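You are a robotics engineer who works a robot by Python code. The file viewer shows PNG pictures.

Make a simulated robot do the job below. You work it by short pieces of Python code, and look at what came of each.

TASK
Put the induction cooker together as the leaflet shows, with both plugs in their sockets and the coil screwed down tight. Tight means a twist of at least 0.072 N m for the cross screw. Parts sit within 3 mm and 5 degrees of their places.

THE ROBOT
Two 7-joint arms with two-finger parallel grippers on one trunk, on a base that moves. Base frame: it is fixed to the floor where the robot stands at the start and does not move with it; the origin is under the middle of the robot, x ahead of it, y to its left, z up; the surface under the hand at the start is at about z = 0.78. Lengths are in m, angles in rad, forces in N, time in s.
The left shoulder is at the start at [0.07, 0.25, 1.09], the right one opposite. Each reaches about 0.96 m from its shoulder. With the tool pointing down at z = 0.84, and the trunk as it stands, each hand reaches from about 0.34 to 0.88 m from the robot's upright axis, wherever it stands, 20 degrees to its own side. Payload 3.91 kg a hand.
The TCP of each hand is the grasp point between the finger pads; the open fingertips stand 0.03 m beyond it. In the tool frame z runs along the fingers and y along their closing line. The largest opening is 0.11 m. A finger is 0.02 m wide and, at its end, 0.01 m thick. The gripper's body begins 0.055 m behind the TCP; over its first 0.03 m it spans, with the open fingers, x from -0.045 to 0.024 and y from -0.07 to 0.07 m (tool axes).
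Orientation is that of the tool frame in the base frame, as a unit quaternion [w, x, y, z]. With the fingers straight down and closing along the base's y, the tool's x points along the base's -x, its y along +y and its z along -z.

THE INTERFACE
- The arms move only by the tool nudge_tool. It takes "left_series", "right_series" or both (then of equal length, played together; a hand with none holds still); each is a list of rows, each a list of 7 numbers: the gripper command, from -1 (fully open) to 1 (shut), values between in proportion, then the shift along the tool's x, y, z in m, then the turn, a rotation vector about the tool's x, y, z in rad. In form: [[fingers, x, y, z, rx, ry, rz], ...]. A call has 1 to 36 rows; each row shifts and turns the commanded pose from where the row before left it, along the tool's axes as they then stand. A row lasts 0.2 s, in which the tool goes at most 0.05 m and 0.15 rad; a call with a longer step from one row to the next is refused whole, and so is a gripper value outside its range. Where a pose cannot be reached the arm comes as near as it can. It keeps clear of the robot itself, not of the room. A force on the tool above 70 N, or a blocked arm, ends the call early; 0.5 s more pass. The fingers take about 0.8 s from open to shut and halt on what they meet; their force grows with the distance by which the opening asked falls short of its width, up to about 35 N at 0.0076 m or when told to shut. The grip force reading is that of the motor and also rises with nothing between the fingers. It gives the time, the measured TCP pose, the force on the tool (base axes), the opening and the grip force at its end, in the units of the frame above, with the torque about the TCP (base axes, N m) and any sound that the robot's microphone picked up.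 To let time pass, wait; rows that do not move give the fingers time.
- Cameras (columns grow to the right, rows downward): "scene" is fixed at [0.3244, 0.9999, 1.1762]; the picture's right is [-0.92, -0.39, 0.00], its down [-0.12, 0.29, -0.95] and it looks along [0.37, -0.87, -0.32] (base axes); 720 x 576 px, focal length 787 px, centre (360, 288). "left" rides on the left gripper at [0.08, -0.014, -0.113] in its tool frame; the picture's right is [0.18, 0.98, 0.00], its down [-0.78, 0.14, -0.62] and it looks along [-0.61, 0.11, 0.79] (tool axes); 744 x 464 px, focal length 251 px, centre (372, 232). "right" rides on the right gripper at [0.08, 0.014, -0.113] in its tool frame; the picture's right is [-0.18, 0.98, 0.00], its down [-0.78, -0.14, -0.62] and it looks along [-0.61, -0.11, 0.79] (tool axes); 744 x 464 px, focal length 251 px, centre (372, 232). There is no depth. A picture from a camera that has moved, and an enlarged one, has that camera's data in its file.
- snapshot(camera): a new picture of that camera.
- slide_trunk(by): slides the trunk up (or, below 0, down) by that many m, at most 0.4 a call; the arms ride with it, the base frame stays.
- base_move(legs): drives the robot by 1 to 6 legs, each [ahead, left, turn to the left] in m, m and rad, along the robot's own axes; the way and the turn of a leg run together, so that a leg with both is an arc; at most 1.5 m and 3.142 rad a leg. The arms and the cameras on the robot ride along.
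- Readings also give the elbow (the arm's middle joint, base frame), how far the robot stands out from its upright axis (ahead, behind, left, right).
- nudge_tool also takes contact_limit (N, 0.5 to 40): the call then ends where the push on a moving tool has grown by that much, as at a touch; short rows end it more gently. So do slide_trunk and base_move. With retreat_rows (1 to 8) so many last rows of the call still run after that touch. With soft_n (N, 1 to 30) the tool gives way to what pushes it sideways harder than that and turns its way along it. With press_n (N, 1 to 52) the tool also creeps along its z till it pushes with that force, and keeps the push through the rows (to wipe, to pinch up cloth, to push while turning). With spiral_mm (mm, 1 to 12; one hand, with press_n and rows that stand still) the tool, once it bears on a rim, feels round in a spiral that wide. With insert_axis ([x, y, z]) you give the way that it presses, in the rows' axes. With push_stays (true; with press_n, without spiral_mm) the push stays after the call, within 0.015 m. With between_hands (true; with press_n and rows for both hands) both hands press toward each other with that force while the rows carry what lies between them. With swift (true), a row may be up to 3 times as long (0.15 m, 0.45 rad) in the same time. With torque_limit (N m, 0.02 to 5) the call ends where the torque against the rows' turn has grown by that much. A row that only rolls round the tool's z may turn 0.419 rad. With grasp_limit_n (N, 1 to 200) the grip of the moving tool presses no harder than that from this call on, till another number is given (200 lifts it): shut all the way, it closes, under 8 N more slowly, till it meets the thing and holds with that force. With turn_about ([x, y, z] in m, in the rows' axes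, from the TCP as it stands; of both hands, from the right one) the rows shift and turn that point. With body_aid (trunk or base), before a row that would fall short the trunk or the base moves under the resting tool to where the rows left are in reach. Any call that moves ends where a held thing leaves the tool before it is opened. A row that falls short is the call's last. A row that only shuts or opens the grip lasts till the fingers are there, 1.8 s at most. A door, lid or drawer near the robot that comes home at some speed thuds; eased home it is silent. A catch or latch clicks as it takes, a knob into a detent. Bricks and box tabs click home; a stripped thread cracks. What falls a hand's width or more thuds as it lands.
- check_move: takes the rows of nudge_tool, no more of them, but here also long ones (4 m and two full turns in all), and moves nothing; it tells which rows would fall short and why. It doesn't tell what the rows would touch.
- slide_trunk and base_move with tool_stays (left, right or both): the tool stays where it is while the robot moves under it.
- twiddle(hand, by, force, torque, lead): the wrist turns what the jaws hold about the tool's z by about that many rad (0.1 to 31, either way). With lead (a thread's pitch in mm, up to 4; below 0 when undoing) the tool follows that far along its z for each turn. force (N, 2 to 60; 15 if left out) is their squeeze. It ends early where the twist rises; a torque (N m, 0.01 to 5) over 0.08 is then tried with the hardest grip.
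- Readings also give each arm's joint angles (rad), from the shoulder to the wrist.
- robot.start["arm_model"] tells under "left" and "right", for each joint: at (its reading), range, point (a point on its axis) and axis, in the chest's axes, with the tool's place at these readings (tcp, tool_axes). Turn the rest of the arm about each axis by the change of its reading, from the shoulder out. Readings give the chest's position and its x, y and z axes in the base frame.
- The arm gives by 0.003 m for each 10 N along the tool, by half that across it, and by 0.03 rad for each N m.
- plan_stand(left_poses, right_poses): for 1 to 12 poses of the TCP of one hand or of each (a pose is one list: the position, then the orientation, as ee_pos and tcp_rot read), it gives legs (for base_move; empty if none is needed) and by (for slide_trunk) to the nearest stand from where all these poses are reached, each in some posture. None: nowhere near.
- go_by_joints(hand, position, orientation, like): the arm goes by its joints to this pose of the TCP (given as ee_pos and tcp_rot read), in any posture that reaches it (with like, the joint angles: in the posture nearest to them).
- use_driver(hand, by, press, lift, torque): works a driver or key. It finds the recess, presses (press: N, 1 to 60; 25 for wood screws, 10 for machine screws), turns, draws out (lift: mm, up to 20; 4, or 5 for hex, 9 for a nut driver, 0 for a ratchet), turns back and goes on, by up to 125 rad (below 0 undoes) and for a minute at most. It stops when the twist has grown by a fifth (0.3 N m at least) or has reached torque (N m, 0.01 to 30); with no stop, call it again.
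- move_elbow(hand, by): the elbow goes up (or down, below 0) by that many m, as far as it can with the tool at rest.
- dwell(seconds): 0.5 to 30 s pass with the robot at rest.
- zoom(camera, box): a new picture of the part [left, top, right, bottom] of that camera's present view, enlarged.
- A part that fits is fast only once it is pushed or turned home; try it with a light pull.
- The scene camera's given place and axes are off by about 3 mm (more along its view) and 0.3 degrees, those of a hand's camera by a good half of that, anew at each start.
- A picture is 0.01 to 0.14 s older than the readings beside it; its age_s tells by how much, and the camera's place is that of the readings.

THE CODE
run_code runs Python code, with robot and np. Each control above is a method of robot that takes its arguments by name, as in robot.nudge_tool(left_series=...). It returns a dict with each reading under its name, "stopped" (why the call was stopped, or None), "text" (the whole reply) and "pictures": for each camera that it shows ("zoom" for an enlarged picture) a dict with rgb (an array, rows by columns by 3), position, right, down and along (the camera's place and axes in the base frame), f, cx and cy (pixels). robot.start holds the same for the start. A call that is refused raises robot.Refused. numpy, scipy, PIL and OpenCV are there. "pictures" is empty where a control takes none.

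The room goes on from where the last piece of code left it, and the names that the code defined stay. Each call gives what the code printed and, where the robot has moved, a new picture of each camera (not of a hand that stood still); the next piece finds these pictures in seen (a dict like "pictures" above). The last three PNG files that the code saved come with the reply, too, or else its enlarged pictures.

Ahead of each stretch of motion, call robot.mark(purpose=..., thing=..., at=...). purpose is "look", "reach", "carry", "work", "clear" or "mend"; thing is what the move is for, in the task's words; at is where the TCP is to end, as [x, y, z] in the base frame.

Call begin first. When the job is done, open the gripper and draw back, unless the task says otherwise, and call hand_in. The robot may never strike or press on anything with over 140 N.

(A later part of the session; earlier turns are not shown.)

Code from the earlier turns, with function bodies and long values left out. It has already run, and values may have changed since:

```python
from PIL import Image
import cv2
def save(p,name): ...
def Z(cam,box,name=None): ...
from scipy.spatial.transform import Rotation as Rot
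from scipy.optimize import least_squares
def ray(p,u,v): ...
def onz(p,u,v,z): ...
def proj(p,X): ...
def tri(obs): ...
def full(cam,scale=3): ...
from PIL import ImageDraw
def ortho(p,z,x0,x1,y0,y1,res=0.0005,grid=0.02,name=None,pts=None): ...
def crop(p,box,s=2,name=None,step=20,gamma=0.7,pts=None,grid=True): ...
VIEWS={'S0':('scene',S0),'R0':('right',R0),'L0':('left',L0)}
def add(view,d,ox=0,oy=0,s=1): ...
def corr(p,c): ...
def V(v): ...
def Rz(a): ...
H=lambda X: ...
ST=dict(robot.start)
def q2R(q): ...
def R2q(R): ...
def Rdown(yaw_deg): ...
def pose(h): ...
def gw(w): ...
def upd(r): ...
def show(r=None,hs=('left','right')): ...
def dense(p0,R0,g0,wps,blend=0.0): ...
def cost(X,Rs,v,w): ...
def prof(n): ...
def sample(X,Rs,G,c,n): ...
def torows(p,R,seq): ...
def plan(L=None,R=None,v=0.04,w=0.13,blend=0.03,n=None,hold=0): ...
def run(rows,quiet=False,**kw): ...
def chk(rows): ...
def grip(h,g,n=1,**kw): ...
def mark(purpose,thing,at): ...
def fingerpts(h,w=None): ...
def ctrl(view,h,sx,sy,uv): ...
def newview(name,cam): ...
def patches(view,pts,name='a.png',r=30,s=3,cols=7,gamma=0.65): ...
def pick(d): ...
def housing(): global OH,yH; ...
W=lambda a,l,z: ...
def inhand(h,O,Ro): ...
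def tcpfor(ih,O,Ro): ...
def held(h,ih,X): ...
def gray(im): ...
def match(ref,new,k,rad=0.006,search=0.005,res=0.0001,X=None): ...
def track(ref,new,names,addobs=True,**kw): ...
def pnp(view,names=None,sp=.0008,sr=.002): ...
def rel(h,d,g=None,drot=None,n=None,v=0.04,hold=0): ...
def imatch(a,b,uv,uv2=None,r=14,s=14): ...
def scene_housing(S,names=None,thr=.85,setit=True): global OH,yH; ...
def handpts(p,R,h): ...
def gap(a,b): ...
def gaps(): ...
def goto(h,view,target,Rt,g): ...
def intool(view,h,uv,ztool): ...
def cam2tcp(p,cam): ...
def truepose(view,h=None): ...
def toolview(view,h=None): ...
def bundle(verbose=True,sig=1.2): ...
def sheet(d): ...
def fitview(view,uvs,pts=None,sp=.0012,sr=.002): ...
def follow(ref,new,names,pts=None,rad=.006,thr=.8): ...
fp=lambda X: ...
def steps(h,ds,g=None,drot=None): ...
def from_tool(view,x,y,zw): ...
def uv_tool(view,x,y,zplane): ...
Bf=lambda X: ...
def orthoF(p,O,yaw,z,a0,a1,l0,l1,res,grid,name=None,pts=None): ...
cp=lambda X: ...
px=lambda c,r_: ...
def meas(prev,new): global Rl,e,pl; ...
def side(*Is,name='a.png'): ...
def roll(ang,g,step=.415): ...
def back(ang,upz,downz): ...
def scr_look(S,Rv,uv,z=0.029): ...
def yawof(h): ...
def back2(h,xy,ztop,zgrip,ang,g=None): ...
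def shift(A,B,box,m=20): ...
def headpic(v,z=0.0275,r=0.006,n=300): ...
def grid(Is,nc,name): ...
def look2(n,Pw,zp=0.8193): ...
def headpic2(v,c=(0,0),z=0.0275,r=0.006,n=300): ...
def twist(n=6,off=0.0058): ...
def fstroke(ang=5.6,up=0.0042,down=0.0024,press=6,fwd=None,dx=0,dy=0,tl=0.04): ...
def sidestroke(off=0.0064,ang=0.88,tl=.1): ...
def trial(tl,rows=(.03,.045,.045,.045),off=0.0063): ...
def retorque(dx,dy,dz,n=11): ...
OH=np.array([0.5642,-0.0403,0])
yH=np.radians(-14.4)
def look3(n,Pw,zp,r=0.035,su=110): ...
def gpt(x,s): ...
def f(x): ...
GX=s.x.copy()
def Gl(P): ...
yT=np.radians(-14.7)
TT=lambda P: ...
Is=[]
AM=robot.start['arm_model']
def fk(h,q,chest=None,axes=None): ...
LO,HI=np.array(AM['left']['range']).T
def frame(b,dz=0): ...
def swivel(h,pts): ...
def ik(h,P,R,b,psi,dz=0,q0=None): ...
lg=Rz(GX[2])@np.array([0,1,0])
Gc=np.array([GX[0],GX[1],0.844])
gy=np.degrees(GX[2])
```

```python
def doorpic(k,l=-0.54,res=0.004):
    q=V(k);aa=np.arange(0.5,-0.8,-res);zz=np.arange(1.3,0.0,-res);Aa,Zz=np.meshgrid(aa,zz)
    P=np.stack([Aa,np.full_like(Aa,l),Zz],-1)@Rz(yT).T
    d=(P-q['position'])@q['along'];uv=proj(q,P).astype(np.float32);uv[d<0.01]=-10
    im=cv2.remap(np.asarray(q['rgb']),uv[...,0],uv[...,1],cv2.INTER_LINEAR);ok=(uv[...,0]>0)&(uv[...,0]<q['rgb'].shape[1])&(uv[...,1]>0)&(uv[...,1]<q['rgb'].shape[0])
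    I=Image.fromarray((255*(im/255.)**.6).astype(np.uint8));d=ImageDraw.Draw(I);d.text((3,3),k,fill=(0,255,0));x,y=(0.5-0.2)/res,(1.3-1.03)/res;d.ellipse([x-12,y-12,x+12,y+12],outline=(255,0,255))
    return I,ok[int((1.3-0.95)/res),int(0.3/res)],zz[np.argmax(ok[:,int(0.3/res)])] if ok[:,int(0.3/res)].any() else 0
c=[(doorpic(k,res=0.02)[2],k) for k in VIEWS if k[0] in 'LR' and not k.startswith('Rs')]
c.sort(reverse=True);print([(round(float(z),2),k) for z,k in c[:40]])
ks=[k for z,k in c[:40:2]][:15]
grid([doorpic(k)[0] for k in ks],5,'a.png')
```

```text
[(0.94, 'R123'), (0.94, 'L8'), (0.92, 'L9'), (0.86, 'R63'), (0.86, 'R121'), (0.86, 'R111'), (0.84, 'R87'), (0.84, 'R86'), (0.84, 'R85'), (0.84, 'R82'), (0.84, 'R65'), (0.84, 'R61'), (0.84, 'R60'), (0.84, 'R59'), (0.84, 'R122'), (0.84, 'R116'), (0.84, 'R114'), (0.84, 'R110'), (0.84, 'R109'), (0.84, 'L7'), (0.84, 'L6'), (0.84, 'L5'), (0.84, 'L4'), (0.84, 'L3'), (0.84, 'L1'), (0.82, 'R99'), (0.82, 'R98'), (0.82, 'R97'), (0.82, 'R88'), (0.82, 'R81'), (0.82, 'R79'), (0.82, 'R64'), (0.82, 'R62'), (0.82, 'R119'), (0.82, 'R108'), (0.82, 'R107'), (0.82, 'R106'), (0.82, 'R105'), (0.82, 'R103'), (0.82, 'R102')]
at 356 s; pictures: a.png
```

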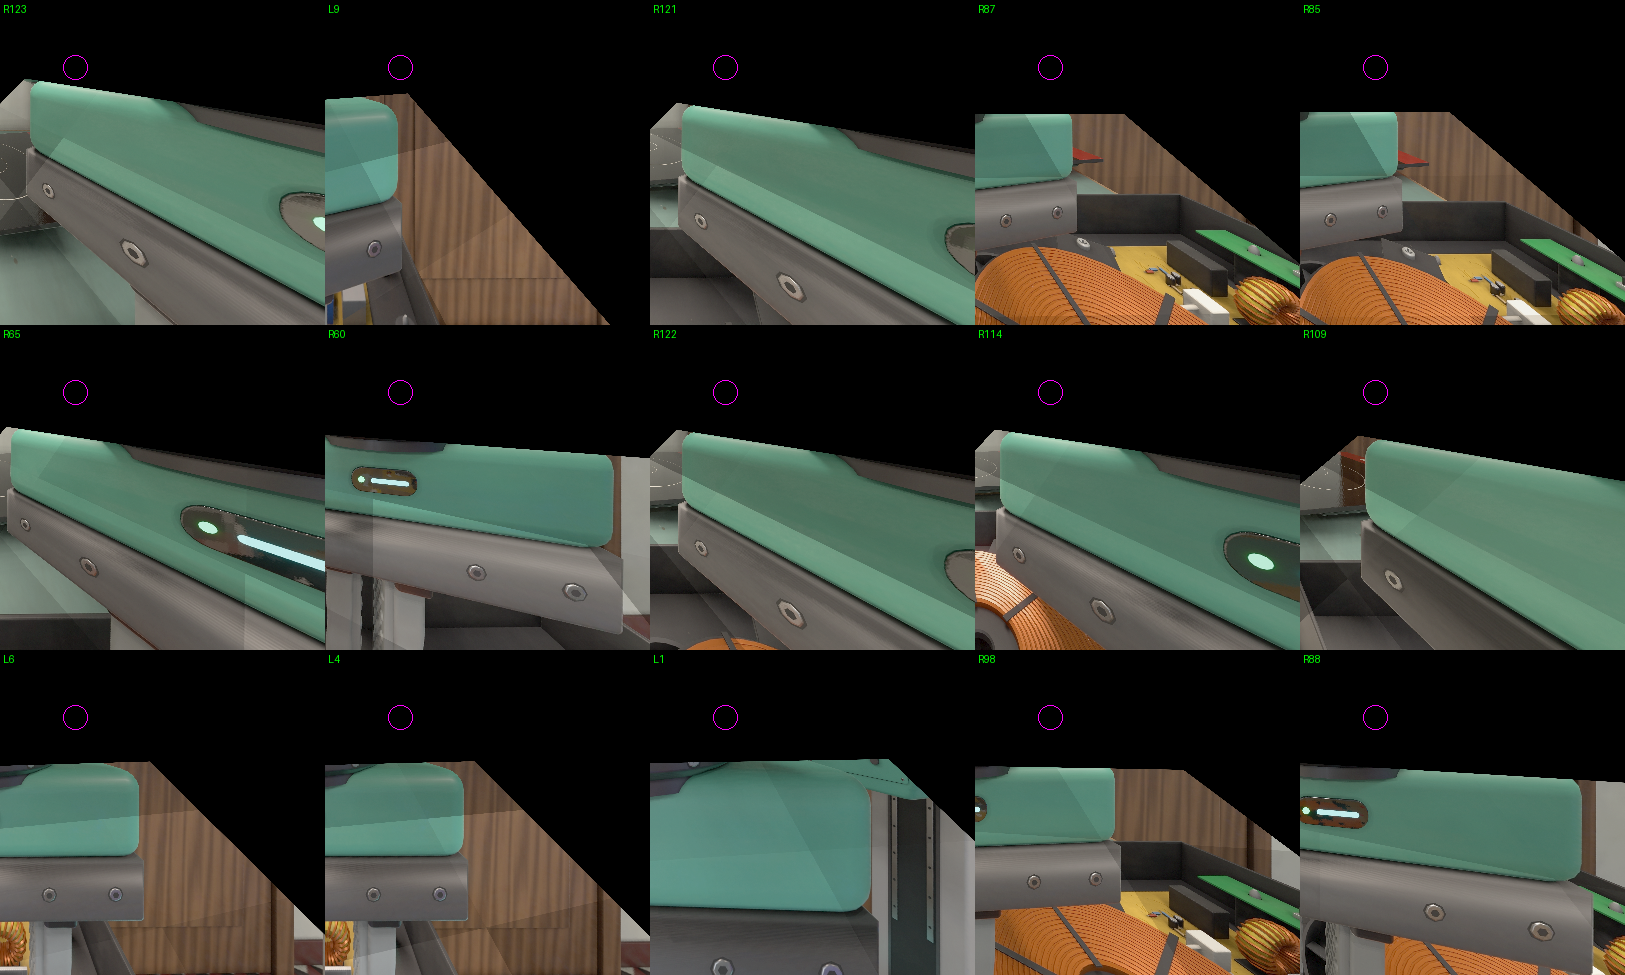

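```python
b=(0.096,0.237,np.radians(-35))
for nm,h,P,yw in[('pickL','left',Gc+0.15*lg,gy-90),('pickL up','left',Gc+0.15*lg+[0,0,0.07],gy-90),('placeL','left',W(0,0.15,0.86),-104.4),('pickR','right',Gc-0.16*lg,gy-90),('placeR','right',W(0,-0.15,0.86),-104.4)]:
    q,e,pts=ik(h,P,Rdown(yw),b,np.radians(-8));print(nm,np.round(q,2),'err %.4f'%e,'elbow',np.round(pts[3],2),'lT %.2f'%TT(pts[3])[1])
mark('reach','glass top',Gc-0.15*lg)
r=upd(robot.base_move(legs=[[-0.0045,0.041,float(np.radians(-35))]]));show(r)
print(ST['robot x, y, heading'],ST['right_elbow'],TT(ST['right_elbow']),ST['left_elbow'])
```

```text
pickL [ 1.42 -0.2  -1.52  1.04  1.41 -1.57  0.15] err 0.0000 elbow [0.55 0.1  1.04] lT 0.24
pickL up [ 1.51 -0.2  -1.45  1.06  1.46 -1.66  0.15] err 0.0000 elbow [0.56 0.1  1.07] lT 0.24
placeL [ 1.32  0.8  -1.39  2.07  1.42 -1.65  0.03] err 0.0000 elbow [0.69 0.46 1.02] lT 0.62
pickR [ 1.38  0.76 -1.35  0.95 -1.73  1.57 -1.87] err 0.0000 elbow [ 0.1  -0.39  1.04] lT -0.35
placeR [ 1.39  0.51 -1.44  1.66 -1.72  1.63 -0.79] err 0.0000 elbow [ 0.2  -0.35  1.03] lT -0.29
stopped: None | t 357.8
left [0.6293 0.1797 1.0977] ypr [-52.36  -0.31   0.15] F [-0.5, -0.4, 0.5] T [0.01, 0.02, 0.03] w 0.0299 gf 0.0 q [ 1.9   0.97 -1.4   2.03  1.94 -1.87  0.82]
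right [ 0.3451 -0.2828  0.9562] ypr [160.08   0.23  -0.04] F [0.0, -0.3, -0.9] T [-0.02, 0.0, 0.0] w 0.0261 gf 0.0 q [ 1.4   1.02 -1.2   2.06 -1.55  1.8   0.76]
[0.0932, 0.2374, -0.609] [0.0047, -0.4085, 1.0608] [ 0.1082 -0.3939  1.0608] [0.668, 0.5324, 1.1714]
at 358 s; pictures: scene, right, left
```

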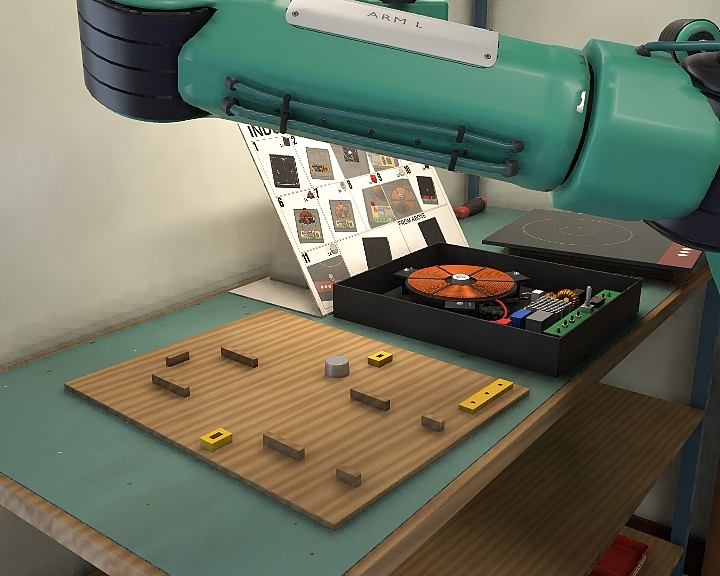

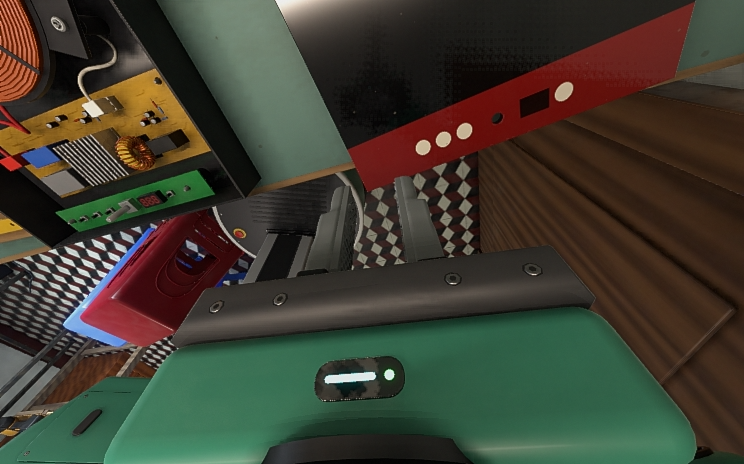

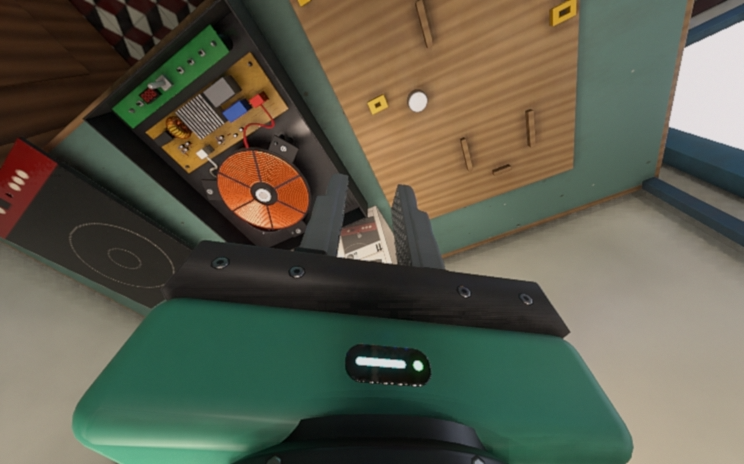

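```python
pS=newview('S124','scene');pR=newview('R124','right');pL=newview('L124','left')
A=orthoF(V('R124'),GX[:2],GX[2],GX[3],-0.19,-0.03,-0.16,0.16,0.0003,0.02,pts=[(-0.1697,0.139),(-0.1697,-0.139),(-0.1455,0)])
A.save('a.png')
B=orthoF(V('R124'),OH,yH,0.8318,-0.19,-0.05,-0.16,0.16,0.0003,0.02,pts=[(-0.1695,0.1395),(-0.1695,-0.1395)]);B.save('b.png')
crop(pS,[1850,780,2880,1200],1.45,'c.png',step=50,gamma=.55,pts=[proj(V('S124'),gpt(GX,s)) for s in[(1,1,0),(1,-1,0),(-1,1,0)]])
GW=gw(0.10)
pl,Rl=pose('left');pr,Rr=pose('right')
Rg=Rdown(gy-90)
TL=Gc+0.1575*lg;TR=Gc-0.1575*lg
rows=plan(L=[(np.array([0.56,-0.02,1.04]),Rdown(-75),0),(TL+[0.004,0.01,0.075],Rg,GW),(TL+[0,0,0.022],Rg,GW)],
          R=[(np.array([0.40,-0.44,0.95]),Rdown(-150),0),(TR+[-0.002,0.004,0.075],Rg,GW),(TR+[0,0,0.022],Rg,GW)],v=0.04,w=0.14,blend=0.03)
print(len(rows['left_series']));chk(rows);print(gaps())
print(np.round([np.r_[a[0],b_[0]] for a,b_ in zip(plan.seqs['left'],plan.seqs['right'])],3))
```

```text
16
check: 16 rows; every row is in reach
[0.39  0.372 0.356 0.341 0.327 0.313 0.295 0.274 0.253 0.234 0.217 0.198 0.177 0.161 0.158 0.157]
[[ 0.623  0.161  1.092  0.35  -0.296  0.956]
 [ 0.611  0.128  1.083  0.358 -0.32   0.955]
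 [ 0.6    0.095  1.073  0.366 -0.344  0.954]
 [ 0.588  0.062  1.064  0.375 -0.368  0.953]
 [ 0.577  0.029  1.054  0.383 -0.392  0.952]
 [ 0.565 -0.004  1.044  0.392 -0.416  0.951]
 [ 0.554 -0.036  1.031  0.399 -0.438  0.949]
 [ 0.543 -0.066  1.015  0.404 -0.457  0.946]
 [ 0.531 -0.097  0.998  0.408 -0.474  0.941]
 [ 0.52  -0.127  0.981  0.413 -0.492  0.937]
 [ 0.508 -0.157  0.965  0.417 -0.509  0.932]
 [ 0.497 -0.188  0.948  0.421 -0.526  0.928]
 [ 0.486 -0.218  0.932  0.425 -0.544  0.923]
 [ 0.477 -0.241  0.906  0.429 -0.558  0.909]
 [ 0.474 -0.249  0.88   0.431 -0.562  0.881]
 [ 0.473 -0.251  0.866  0.431 -0.563  0.866]]
at 358 s; pictures: scene, a.png, b.png, c.png
```

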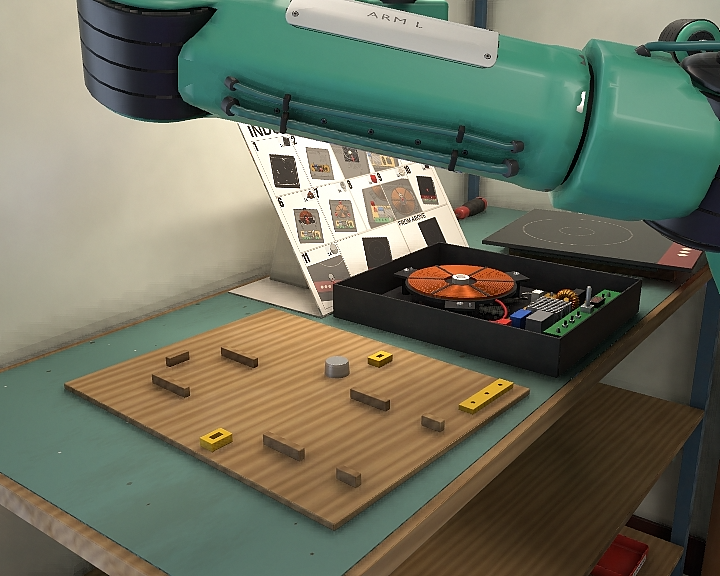

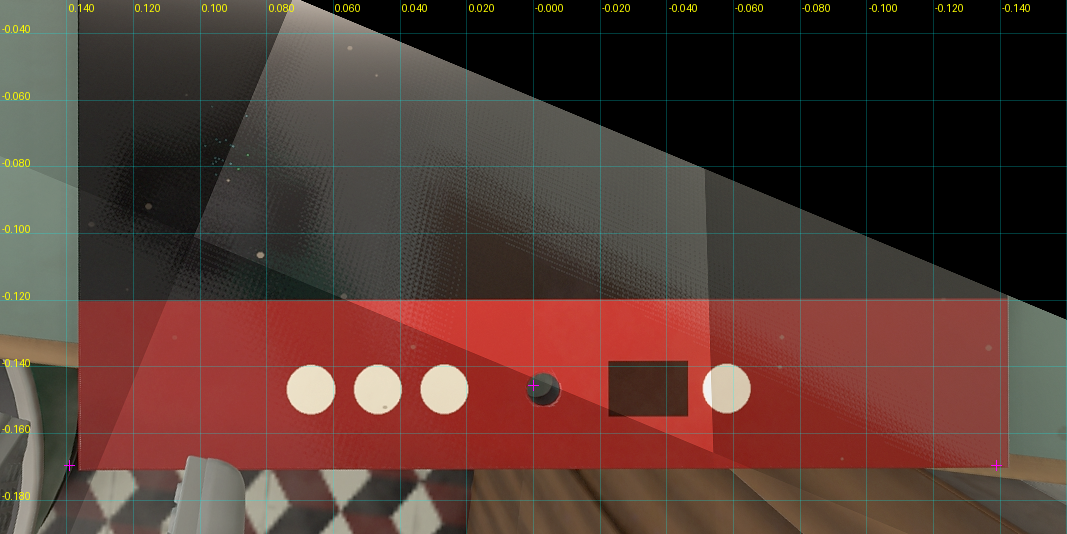

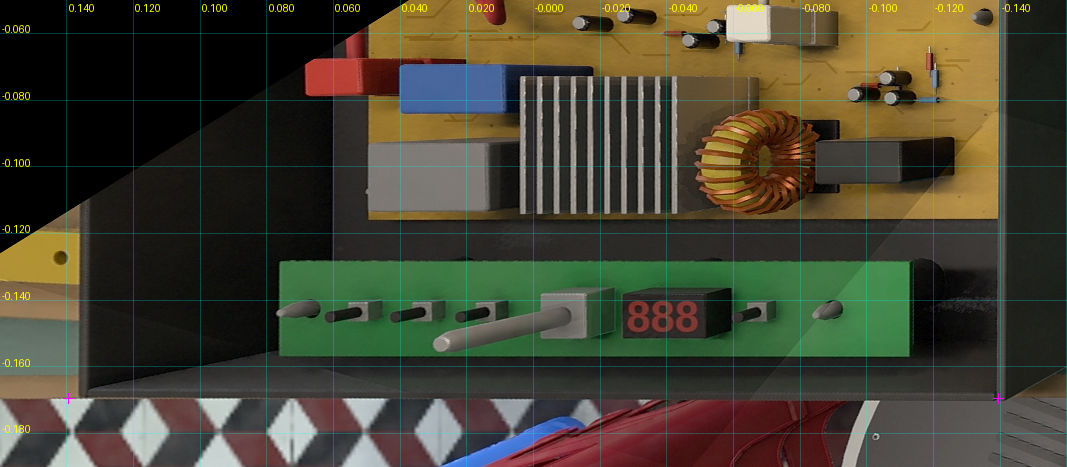

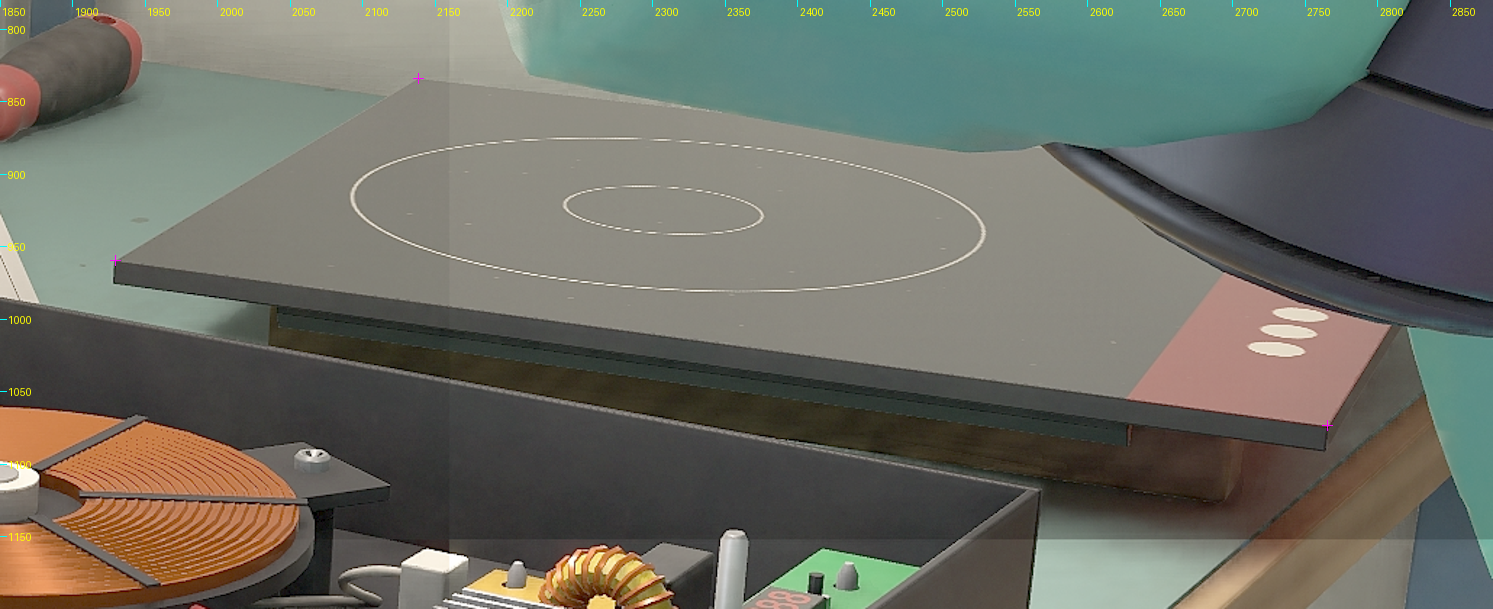

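```python
ag=Rz(GX[2])@np.array([1,0,0])
Gc=np.array([GX[0],GX[1],0.844])-0.003*lg-0.001*ag
TL=Gc+0.1575*lg;TR=Gc-0.1575*lg
rows=plan(L=[(np.array([0.56,-0.02,1.04]),Rdown(-75),0),(TL+[0.004,0.01,0.075],Rg,GW),(TL+[0,0,0.02],Rg,GW)],
          R=[(np.array([0.40,-0.44,0.95]),Rdown(-150),0),(TR+[-0.002,0.004,0.075],Rg,GW),(TR+[0,0,0.02],Rg,GW)],v=0.038,w=0.14,blend=0.03)
mark('reach','glass top',Gc-0.15*lg)
r=run(rows);print(ST['right_elbow'],TT(ST['right_elbow']),ST['left_elbow'])
pS=newview('S125','scene');pR=newview('R125','right');pL=newview('L125','left')
pl,Rl=pose('left');pr,Rr=pose('right')
A=ortho(toolview('L125'),-(pl[2]-0.822),-0.03,0.06,-0.2,0.2,0.0003,0.01,'a.png',pts=[(0,0)])
B=ortho(toolview('R125'),-(pr[2]-0.822),-0.06,0.03,-0.2,0.2,0.0003,0.01,'b.png',pts=[(0,0)])
```

```text
stopped: None | t 362.2
left [ 0.4724 -0.2518  0.8634] ypr [-97.29  -0.16   0.01] F [0.3, -0.4, 0.5] T [0.03, 0.04, 0.0] w 0.1 gf 0.0 q [ 1.53 -0.16 -1.62  1.12  1.55 -1.51  0.2 ]
right [ 0.4291 -0.5683  0.8645] ypr [-97.54   0.25   0.06] F [-0.4, 0.4, 1.1] T [-0.01, 0.0, 0.0] w 0.1002 gf 0.1 q [ 1.39  0.78 -1.3   0.99 -1.75  1.61 -1.86]
  > left joints allow a turn about the tool's z of: [3.142, -2.793]
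  > right joints allow a turn about the tool's z of: [4.887, -1.047]
[0.0963, -0.3962, 1.0463] [ 0.1937 -0.3588  1.0463] [0.5683, 0.1098, 1.0773]
at 362 s; pictures: scene, right, left, a.png, b.png
```

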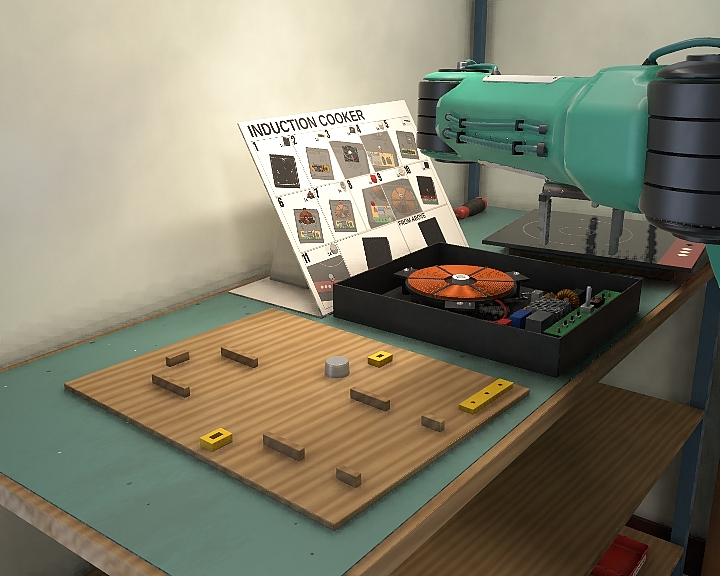

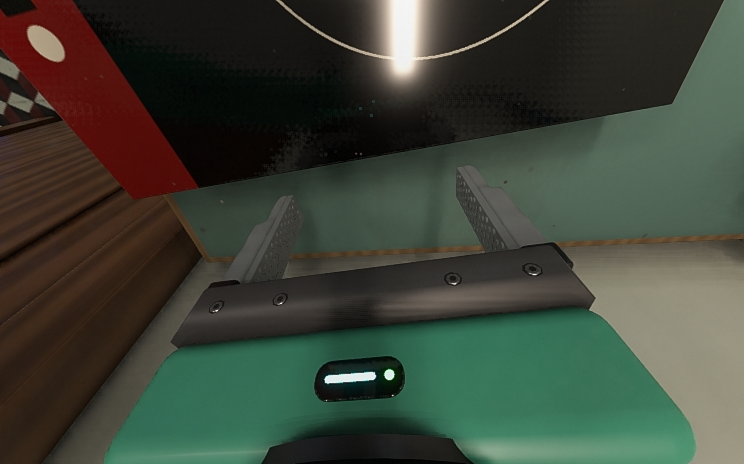

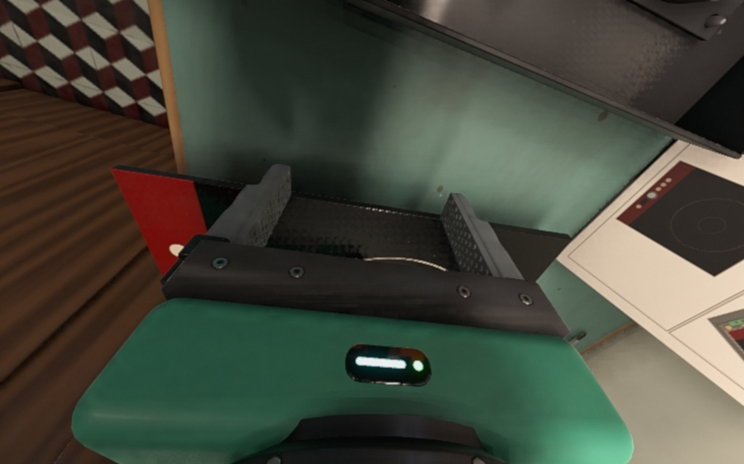

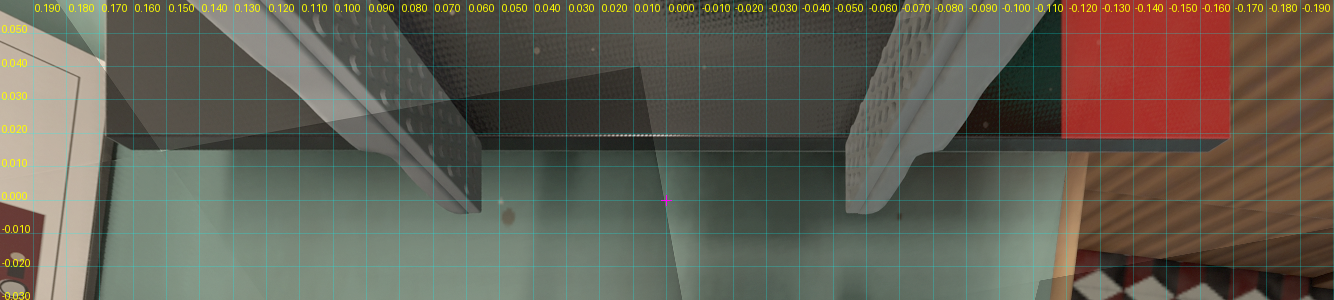

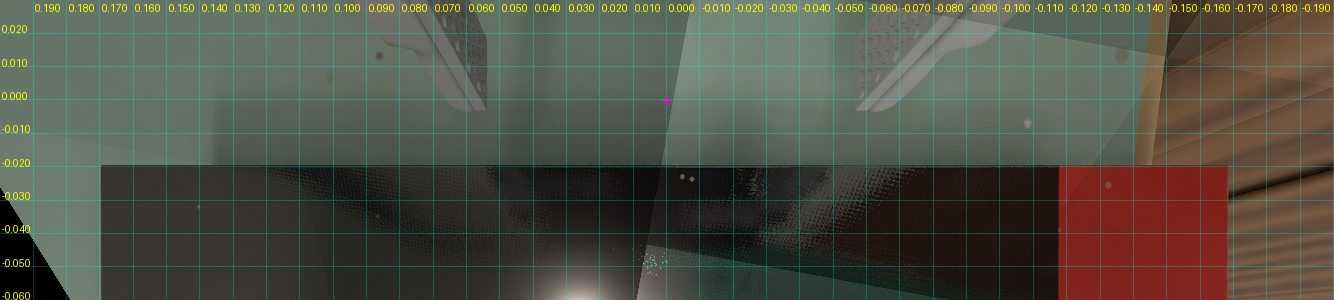

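```python
print(pose('left'), pose('right'))
print(Gc, lg, ag, gy, GW)
from PIL import Image
for c,n in (('scene','a.png'),('left','b.png'),('right','c.png')):
    r=robot.snapshot(camera=c)
    Image.fromarray(r['pictures'][c]['rgb']).save(n)
```

```text
(array([ 0.4724, -0.2518,  0.8634]), array([[ 0.127 ,  0.9919, -0.0002],
       [ 0.9919, -0.127 , -0.0028],
       [-0.0028,  0.0002, -1.    ]])) (array([ 0.4291, -0.5683,  0.8645]), array([[ 0.1312,  0.9913,  0.0017],
       [ 0.9913, -0.1313,  0.0041],
       [ 0.0043,  0.0011, -1.    ]]))
[ 0.4505 -0.4102  0.844 ] [0.132  0.9912 0.    ] [ 0.9912 -0.132   0.    ] -7.5868348470568066 -0.8181818181818183
at 362 s; pictures: a.png, b.png, c.png
```

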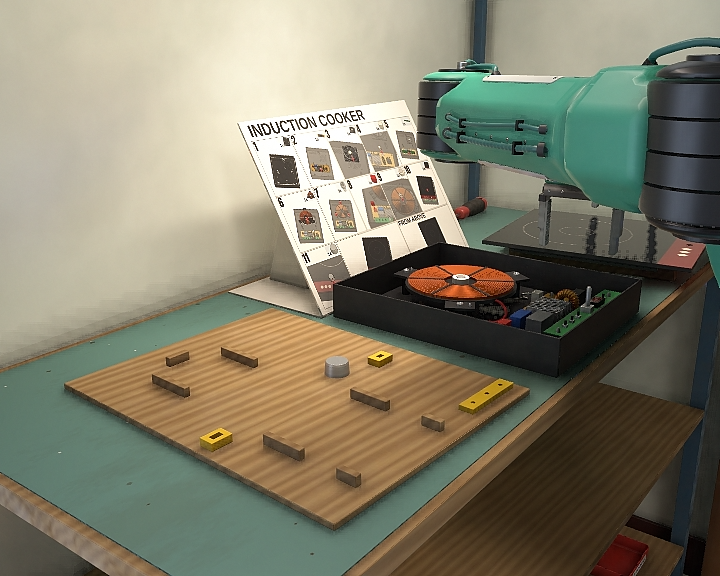

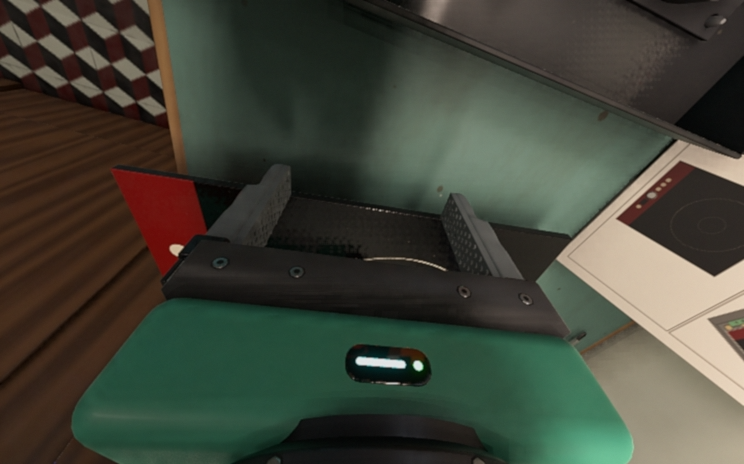

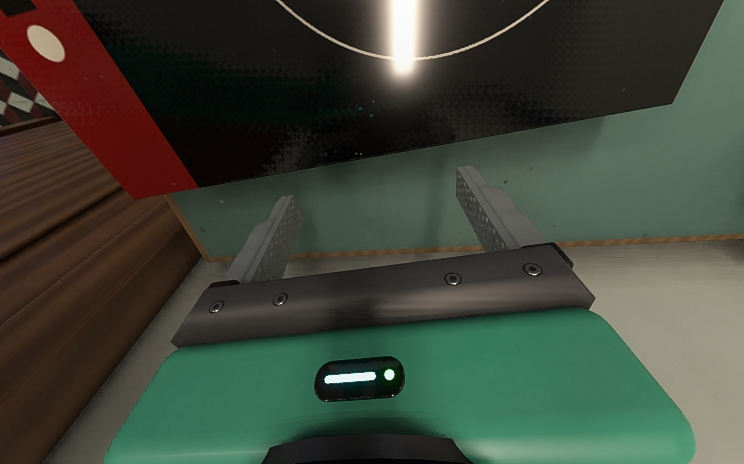

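```python
pl,Rl=pose('left');pr,Rr=pose('right')
dl=np.array([0,0,0.8432-pl[2]])-0.003*lg; dr=np.array([0,0,0.8432-pr[2]])+0.004*lg
mark('reach','glass top',pl+dl)
rows={'left_series':steps('left',[dl*0.3,dl*0.7,dl,dl]),'right_series':steps('right',[dr*0.3,dr*0.7,dr,dr])}
r=run(rows,contact_limit=6)
newview('S126','scene');newview('L126','left');newview('R126','right')
S=V('S126')
def pj(S,P): return np.array(proj(S,np.array(P,float)))
c=pj(S,[0.47,-0.27,0.82]);print(c)
crop(S,(c[0]-420,c[1]-220,c[0]+420,c[1]+200),1.5,'a.png',step=40)
```

```text
stopped: None | t 363.6
left [ 0.4705 -0.2554  0.845 ] ypr [-97.46   0.08  -0.09] F [-0.4, 0.6, -0.9] T [0.03, 0.0, 0.01] w 0.1 gf 0.0 q [ 1.52 -0.18 -1.66  1.1   1.56 -1.48  0.19]
right [ 0.4293 -0.5623  0.8431] ypr [-97.54   0.17   0.15] F [0.0, 0.2, 0.3] T [0.01, 0.01, -0.01] w 0.1002 gf 0.0 q [ 1.36  0.79 -1.31  1.01 -1.76  1.59 -1.84]
  > left joints allow a turn about the tool's z of: [3.142, -2.793]
  > right joints allow a turn about the tool's z of: [4.887, -1.047]
[2321.0573 1017.1896]
at 364 s; pictures: scene, right, left, a.png
```

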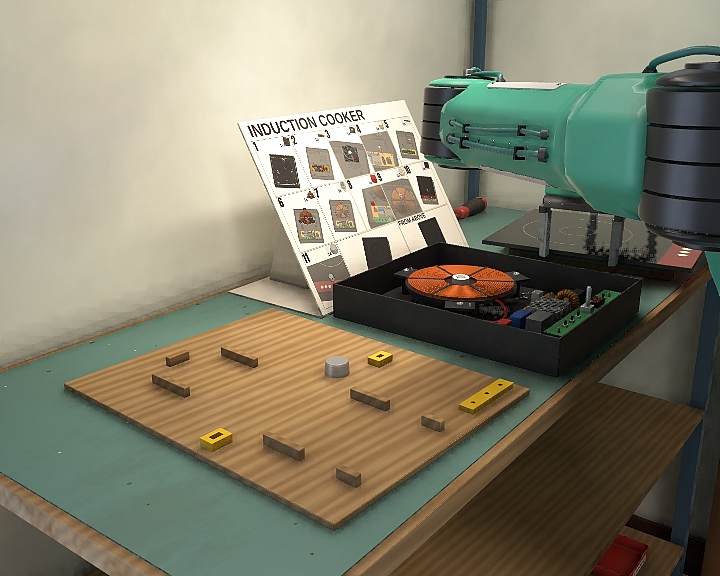

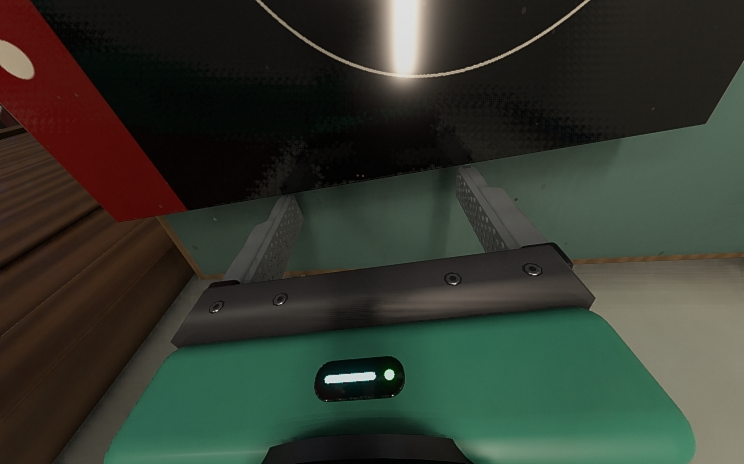

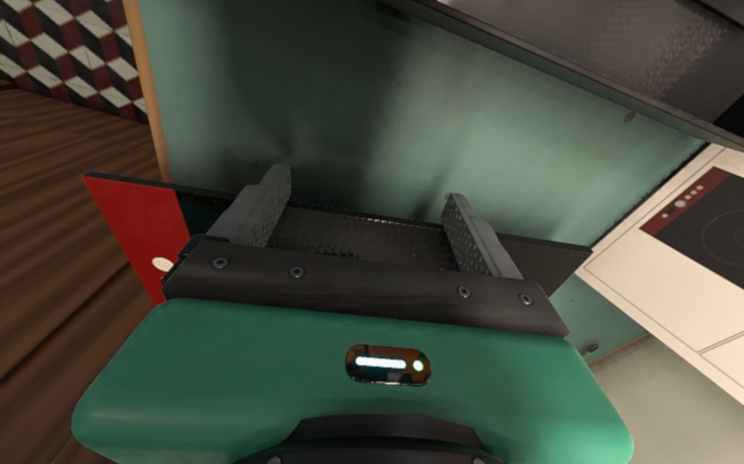

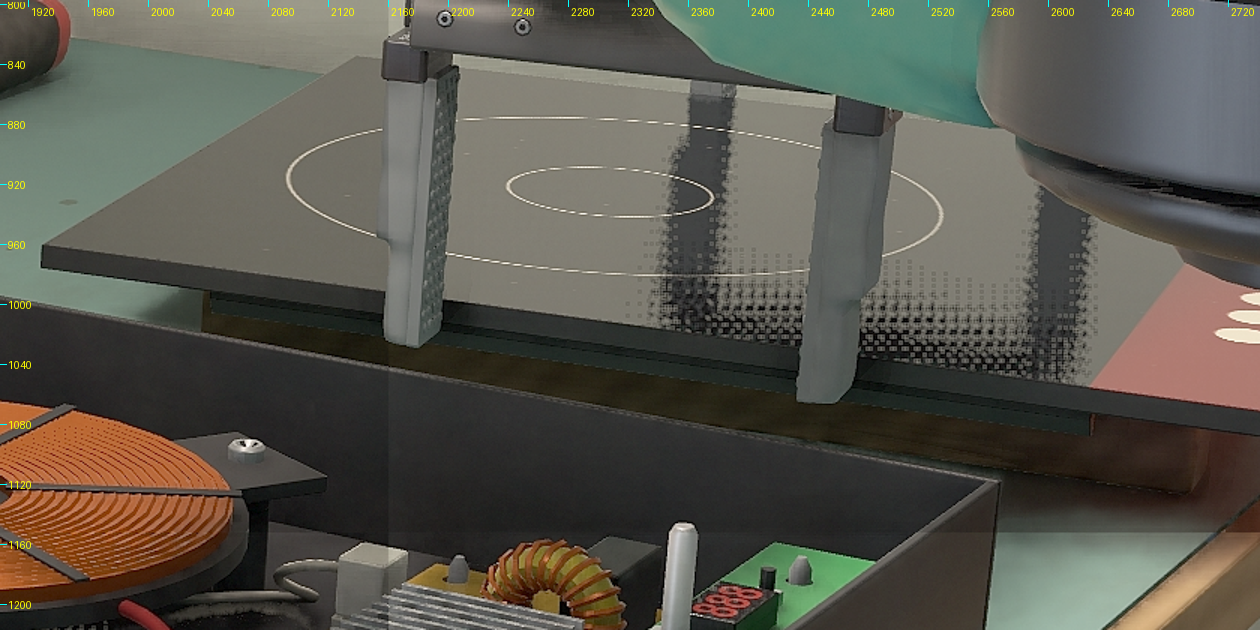

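```python
crop(S,(2120,920,2280,1060),7,'a.png',step=20,gamma=0.55)
crop(S,(2400,960,2560,1100),7,'b.png',step=20,gamma=0.55)
pl,Rl=pose('left')
for sy in(-1,1):
  for yy in (0.05,0.06):
    for x in(0.01,-0.01):
        P=pl+Rl@np.array([x,sy*yy,0.03]);print(sy,yy,x,np.round(pj(S,P),1))
```

```text
-1 0.05 0.01 [2433.4 1062.3]
-1 0.05 -0.01 [2445.8 1049.5]
-1 0.06 0.01 [2459.3 1065.9]
-1 0.06 -0.01 [2471.4 1053. ]
1 0.05 0.01 [2184.7 1027.5]
1 0.05 -0.01 [2199.8 1015.7]
1 0.06 0.01 [2160.8 1024.2]
1 0.06 -0.01 [2176.2 1012.5]
at 364 s; pictures: a.png, b.png
```

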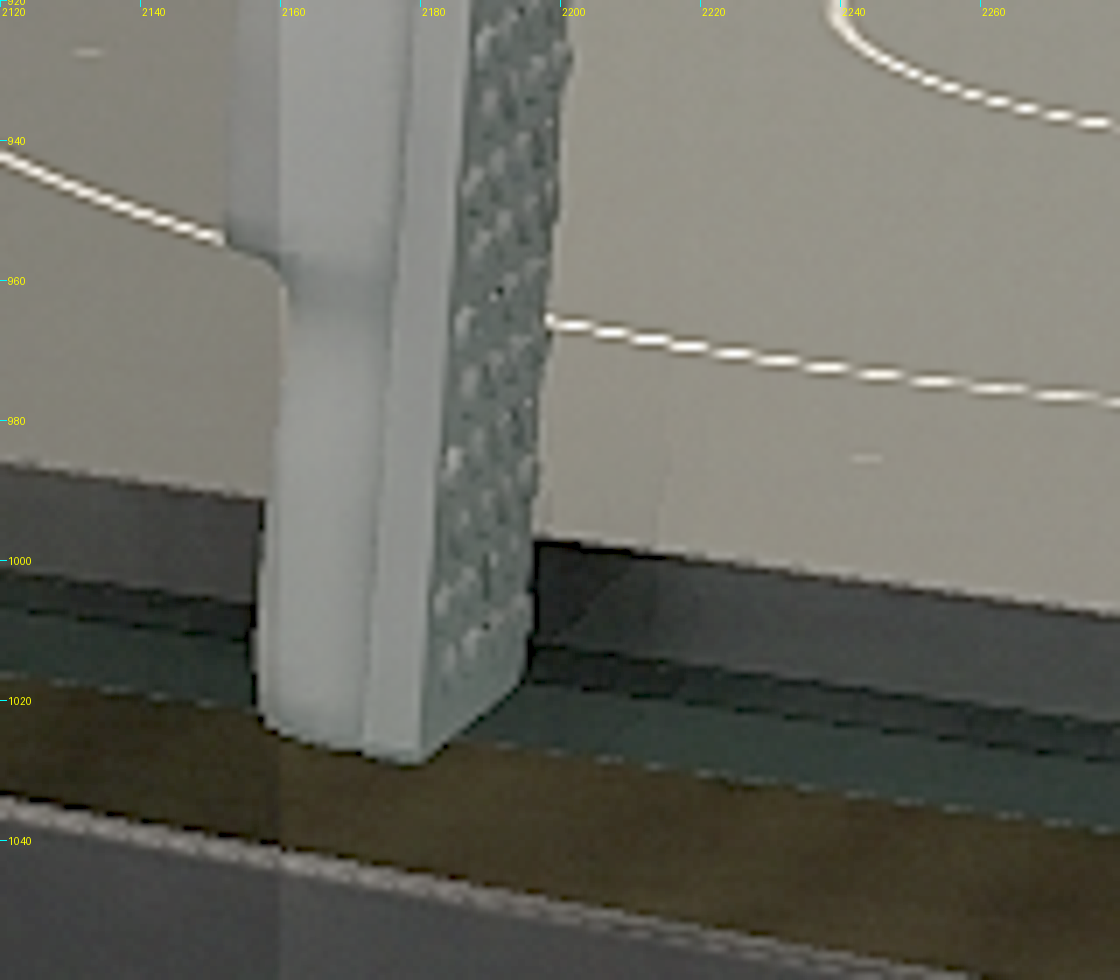

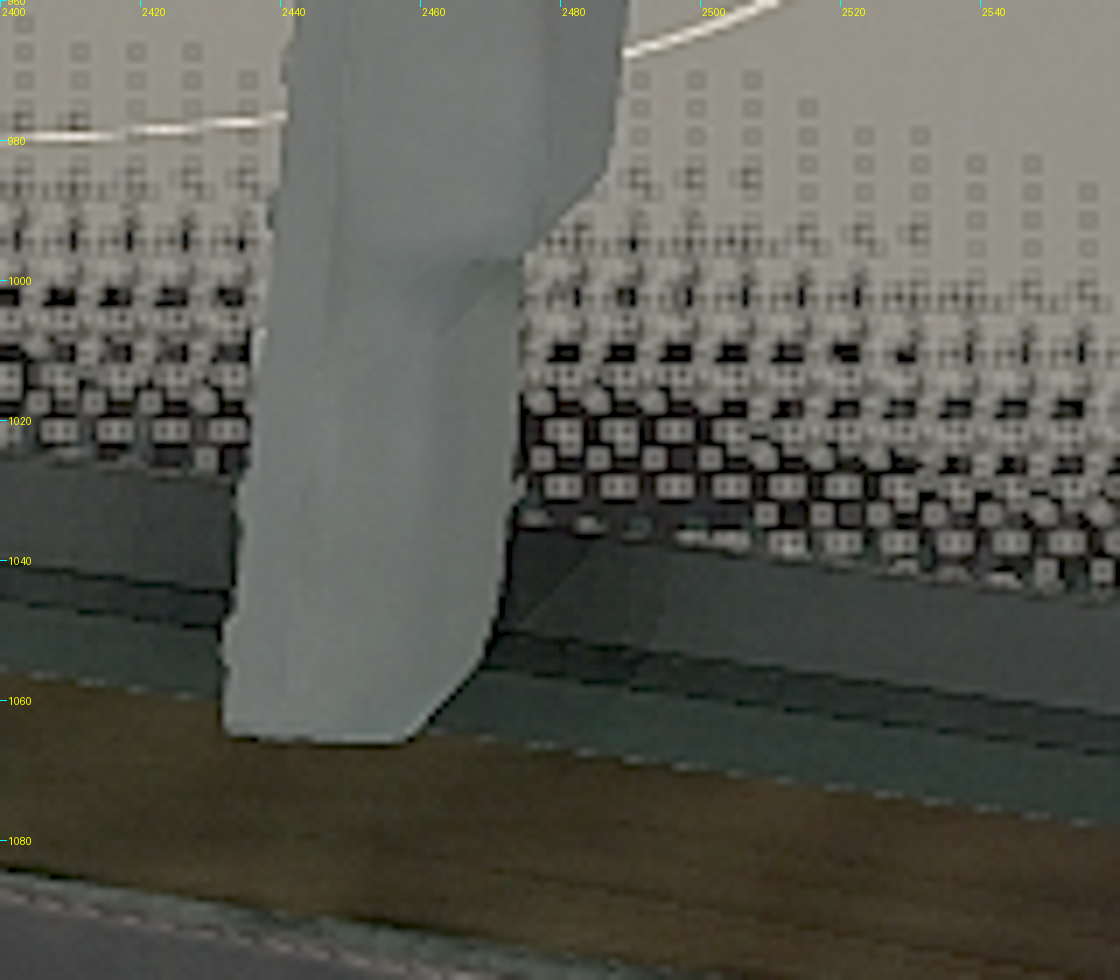

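```python
pl,Rl=pose('left');pr,Rr=pose('right')
def midpt():
    pl,Rl=pose('left');pr,Rr=pose('right')
    M=(pl+pr)/2+np.array([0,0,-0.025])
    return M,[float(x) for x in Rr.T@(M-pr)]
M,ta=midpt();print(M,ta)
mark('reach','glass top',pl-0.005*lg+np.array([0,0,-0.0013]))
z=[GW,0,0,0,0,0,0]
rows={'left_series':[[GW,0,0,0.0013,0,0,0]]+[z]*5,'right_series':[z]*6}
r=run(rows,press_n=32,between_hands=True,turn_about=ta)
print(r['text'])
```

```text
[ 0.4499 -0.4089  0.819 ] [0.15475324113387925, 0.00021726849365213505, 0.024516365003015655]
stopped: None | t 365.1
left [ 0.4703 -0.262   0.8421] ypr [-97.95   1.7   -0.04] F [2.1, 35.0, 6.0] T [0.73, -0.07, -0.42] w 0.1001 gf 0.1 q [ 1.52 -0.22 -1.66  1.03  1.57 -1.51  0.15]
right [ 0.4278 -0.5574  0.8443] ypr [-98.11  -1.46   0.1 ] F [-2.1, -32.3, -1.3] T [-0.77, 0.03, -0.03] w 0.0999 gf 0.1 q [ 1.36  0.8  -1.31  1.06 -1.78  1.58 -1.8 ]
  > left joints allow a turn about the tool's z of: [3.142, -2.793]
  > right joints allow a turn about the tool's z of: [4.887, -1.047]
t: 365.1
left_ee_pos: [0.4703, -0.262, 0.8421]
left_tcp_rot: [-0.01, 0.754, 0.656, 0.011]
left_force: [2.1, 35.0, 6.0]
left_mean force: [2.52, 27.76, 4.14]
left_torque: [0.73, -0.07, -0.42]
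left_width: 0.1001
left_gripper_force: 0.1
left_joint angles: [1.52, -0.215, -1.655, 1.03, 1.567, -1.51, 0.147]
left_elbow: [0.5522, 0.0971, 1.0695]
right_ee_pos: [0.4278, -0.5574, 0.8443]
right_tcp_rot: [0.009, 0.755, 0.655, -0.009]
right_force: [-2.1, -32.3, -1.3]
right_mean force: [-1.53, -26.17, -1.01]
right_torque: [-0.77, 0.03, -0.03]
right_width: 0.0999
right_gripper_force: 0.1
right_joint angles: [1.36, 0.803, -1.311, 1.063, -1.778, 1.581, -1.801]
right_elbow: [0.0873, -0.394, 1.0336]
left joints allow a turn about the tool's z of: [3.142, -2.793]
right joints allow a turn about the tool's z of: [4.887, -1.047]
trunk travel left (down, up): [-0.527, 0.413]
robot x, y, heading: [0.0931, 0.2373, -0.607]
stands out: [0.79, 0.29, 0.319, 0.603]
chest position: [0.0976, 0.2335, 1.0892]
chest axes: [[0.8192, -0.5734, -0.0042], [0.5734, 0.8192, 0.0019], [0.0024, -0.004, 1.0]]
at 365 s; pictures: scene, right, left
```

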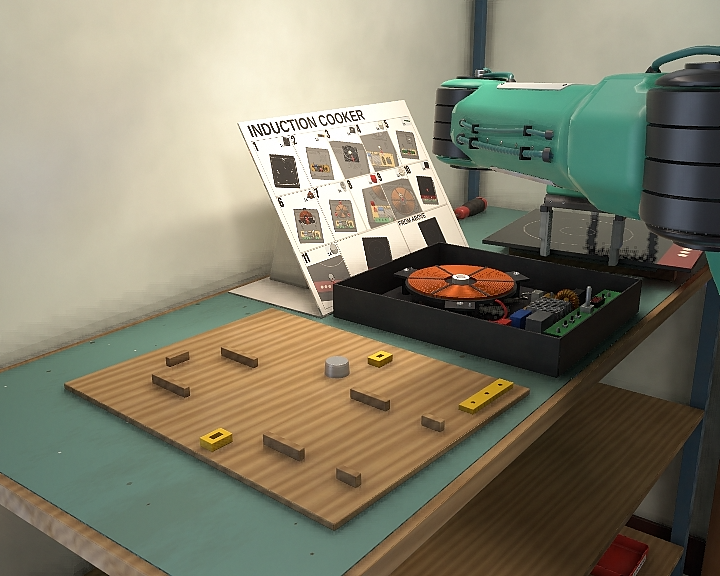

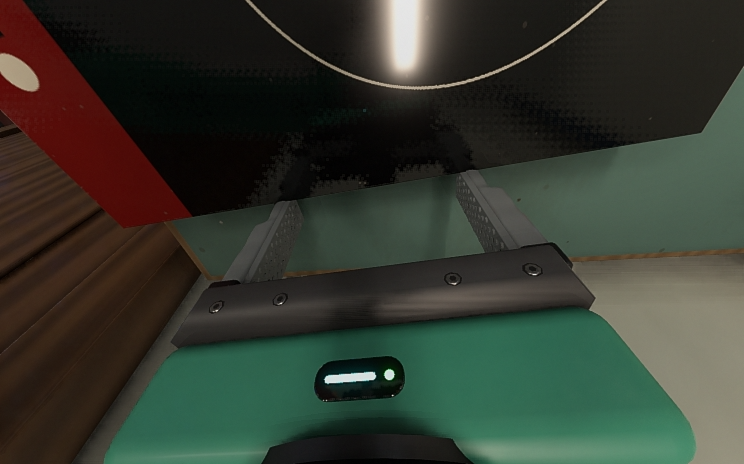

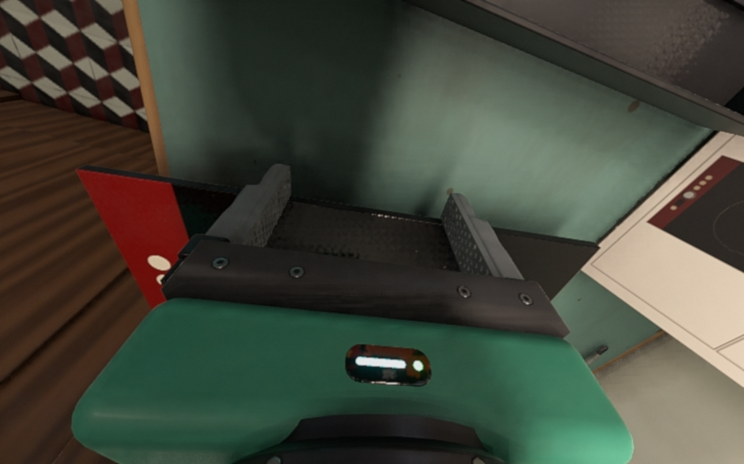

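```python
M,ta=midpt()
pl,Rl=pose('left');pr,Rr=pose('right')
mark('carry','glass top',pl+np.array([0,0,0.012]))
rr=[[GW,0,0,-d,0,0,0] for d in (0.002,0.004,0.004,0.002,0,0,0)]
r=run({'left_series':rr,'right_series':rr},press_n=32,between_hands=True,turn_about=ta)
print(r['left_mean force'] if 'left_mean force' in r else '', r.get('right_mean force'))
newview('S127','scene');newview('L127','left');newview('R127','right')
S=V('S127')
crop(S,(1900,800,2880,1200),1.3,'a.png',step=40,gamma=0.55)
crop(S,(2120,880,2560,1100),2.8,'b.png',step=20,gamma=0.55)
```

```text
stopped: None | t 366.8
left [ 0.4715 -0.2629  0.851 ] ypr [-98.19   1.86  -0.05] F [2.9, 31.2, -4.0] T [0.72, -0.03, -0.49] w 0.1001 gf 0.2 q [ 1.53 -0.22 -1.64  1.03  1.57 -1.52  0.14]
right [ 0.4272 -0.5585  0.8535] ypr [-98.19  -1.62   0.12] F [-2.5, -32.2, -3.8] T [-0.7, 0.04, -0.06] w 0.0999 gf 0.0 q [ 1.37  0.81 -1.31  1.07 -1.78  1.6  -1.8 ]
  > left joints allow a turn about the tool's z of: [3.142, -2.793]
  > right joints allow a turn about the tool's z of: [4.887, -1.047]
[2.74, 31.22, -4.58] [-2.88, -31.53, -3.96]
at 367 s; pictures: scene, right, left, a.png, b.png
```

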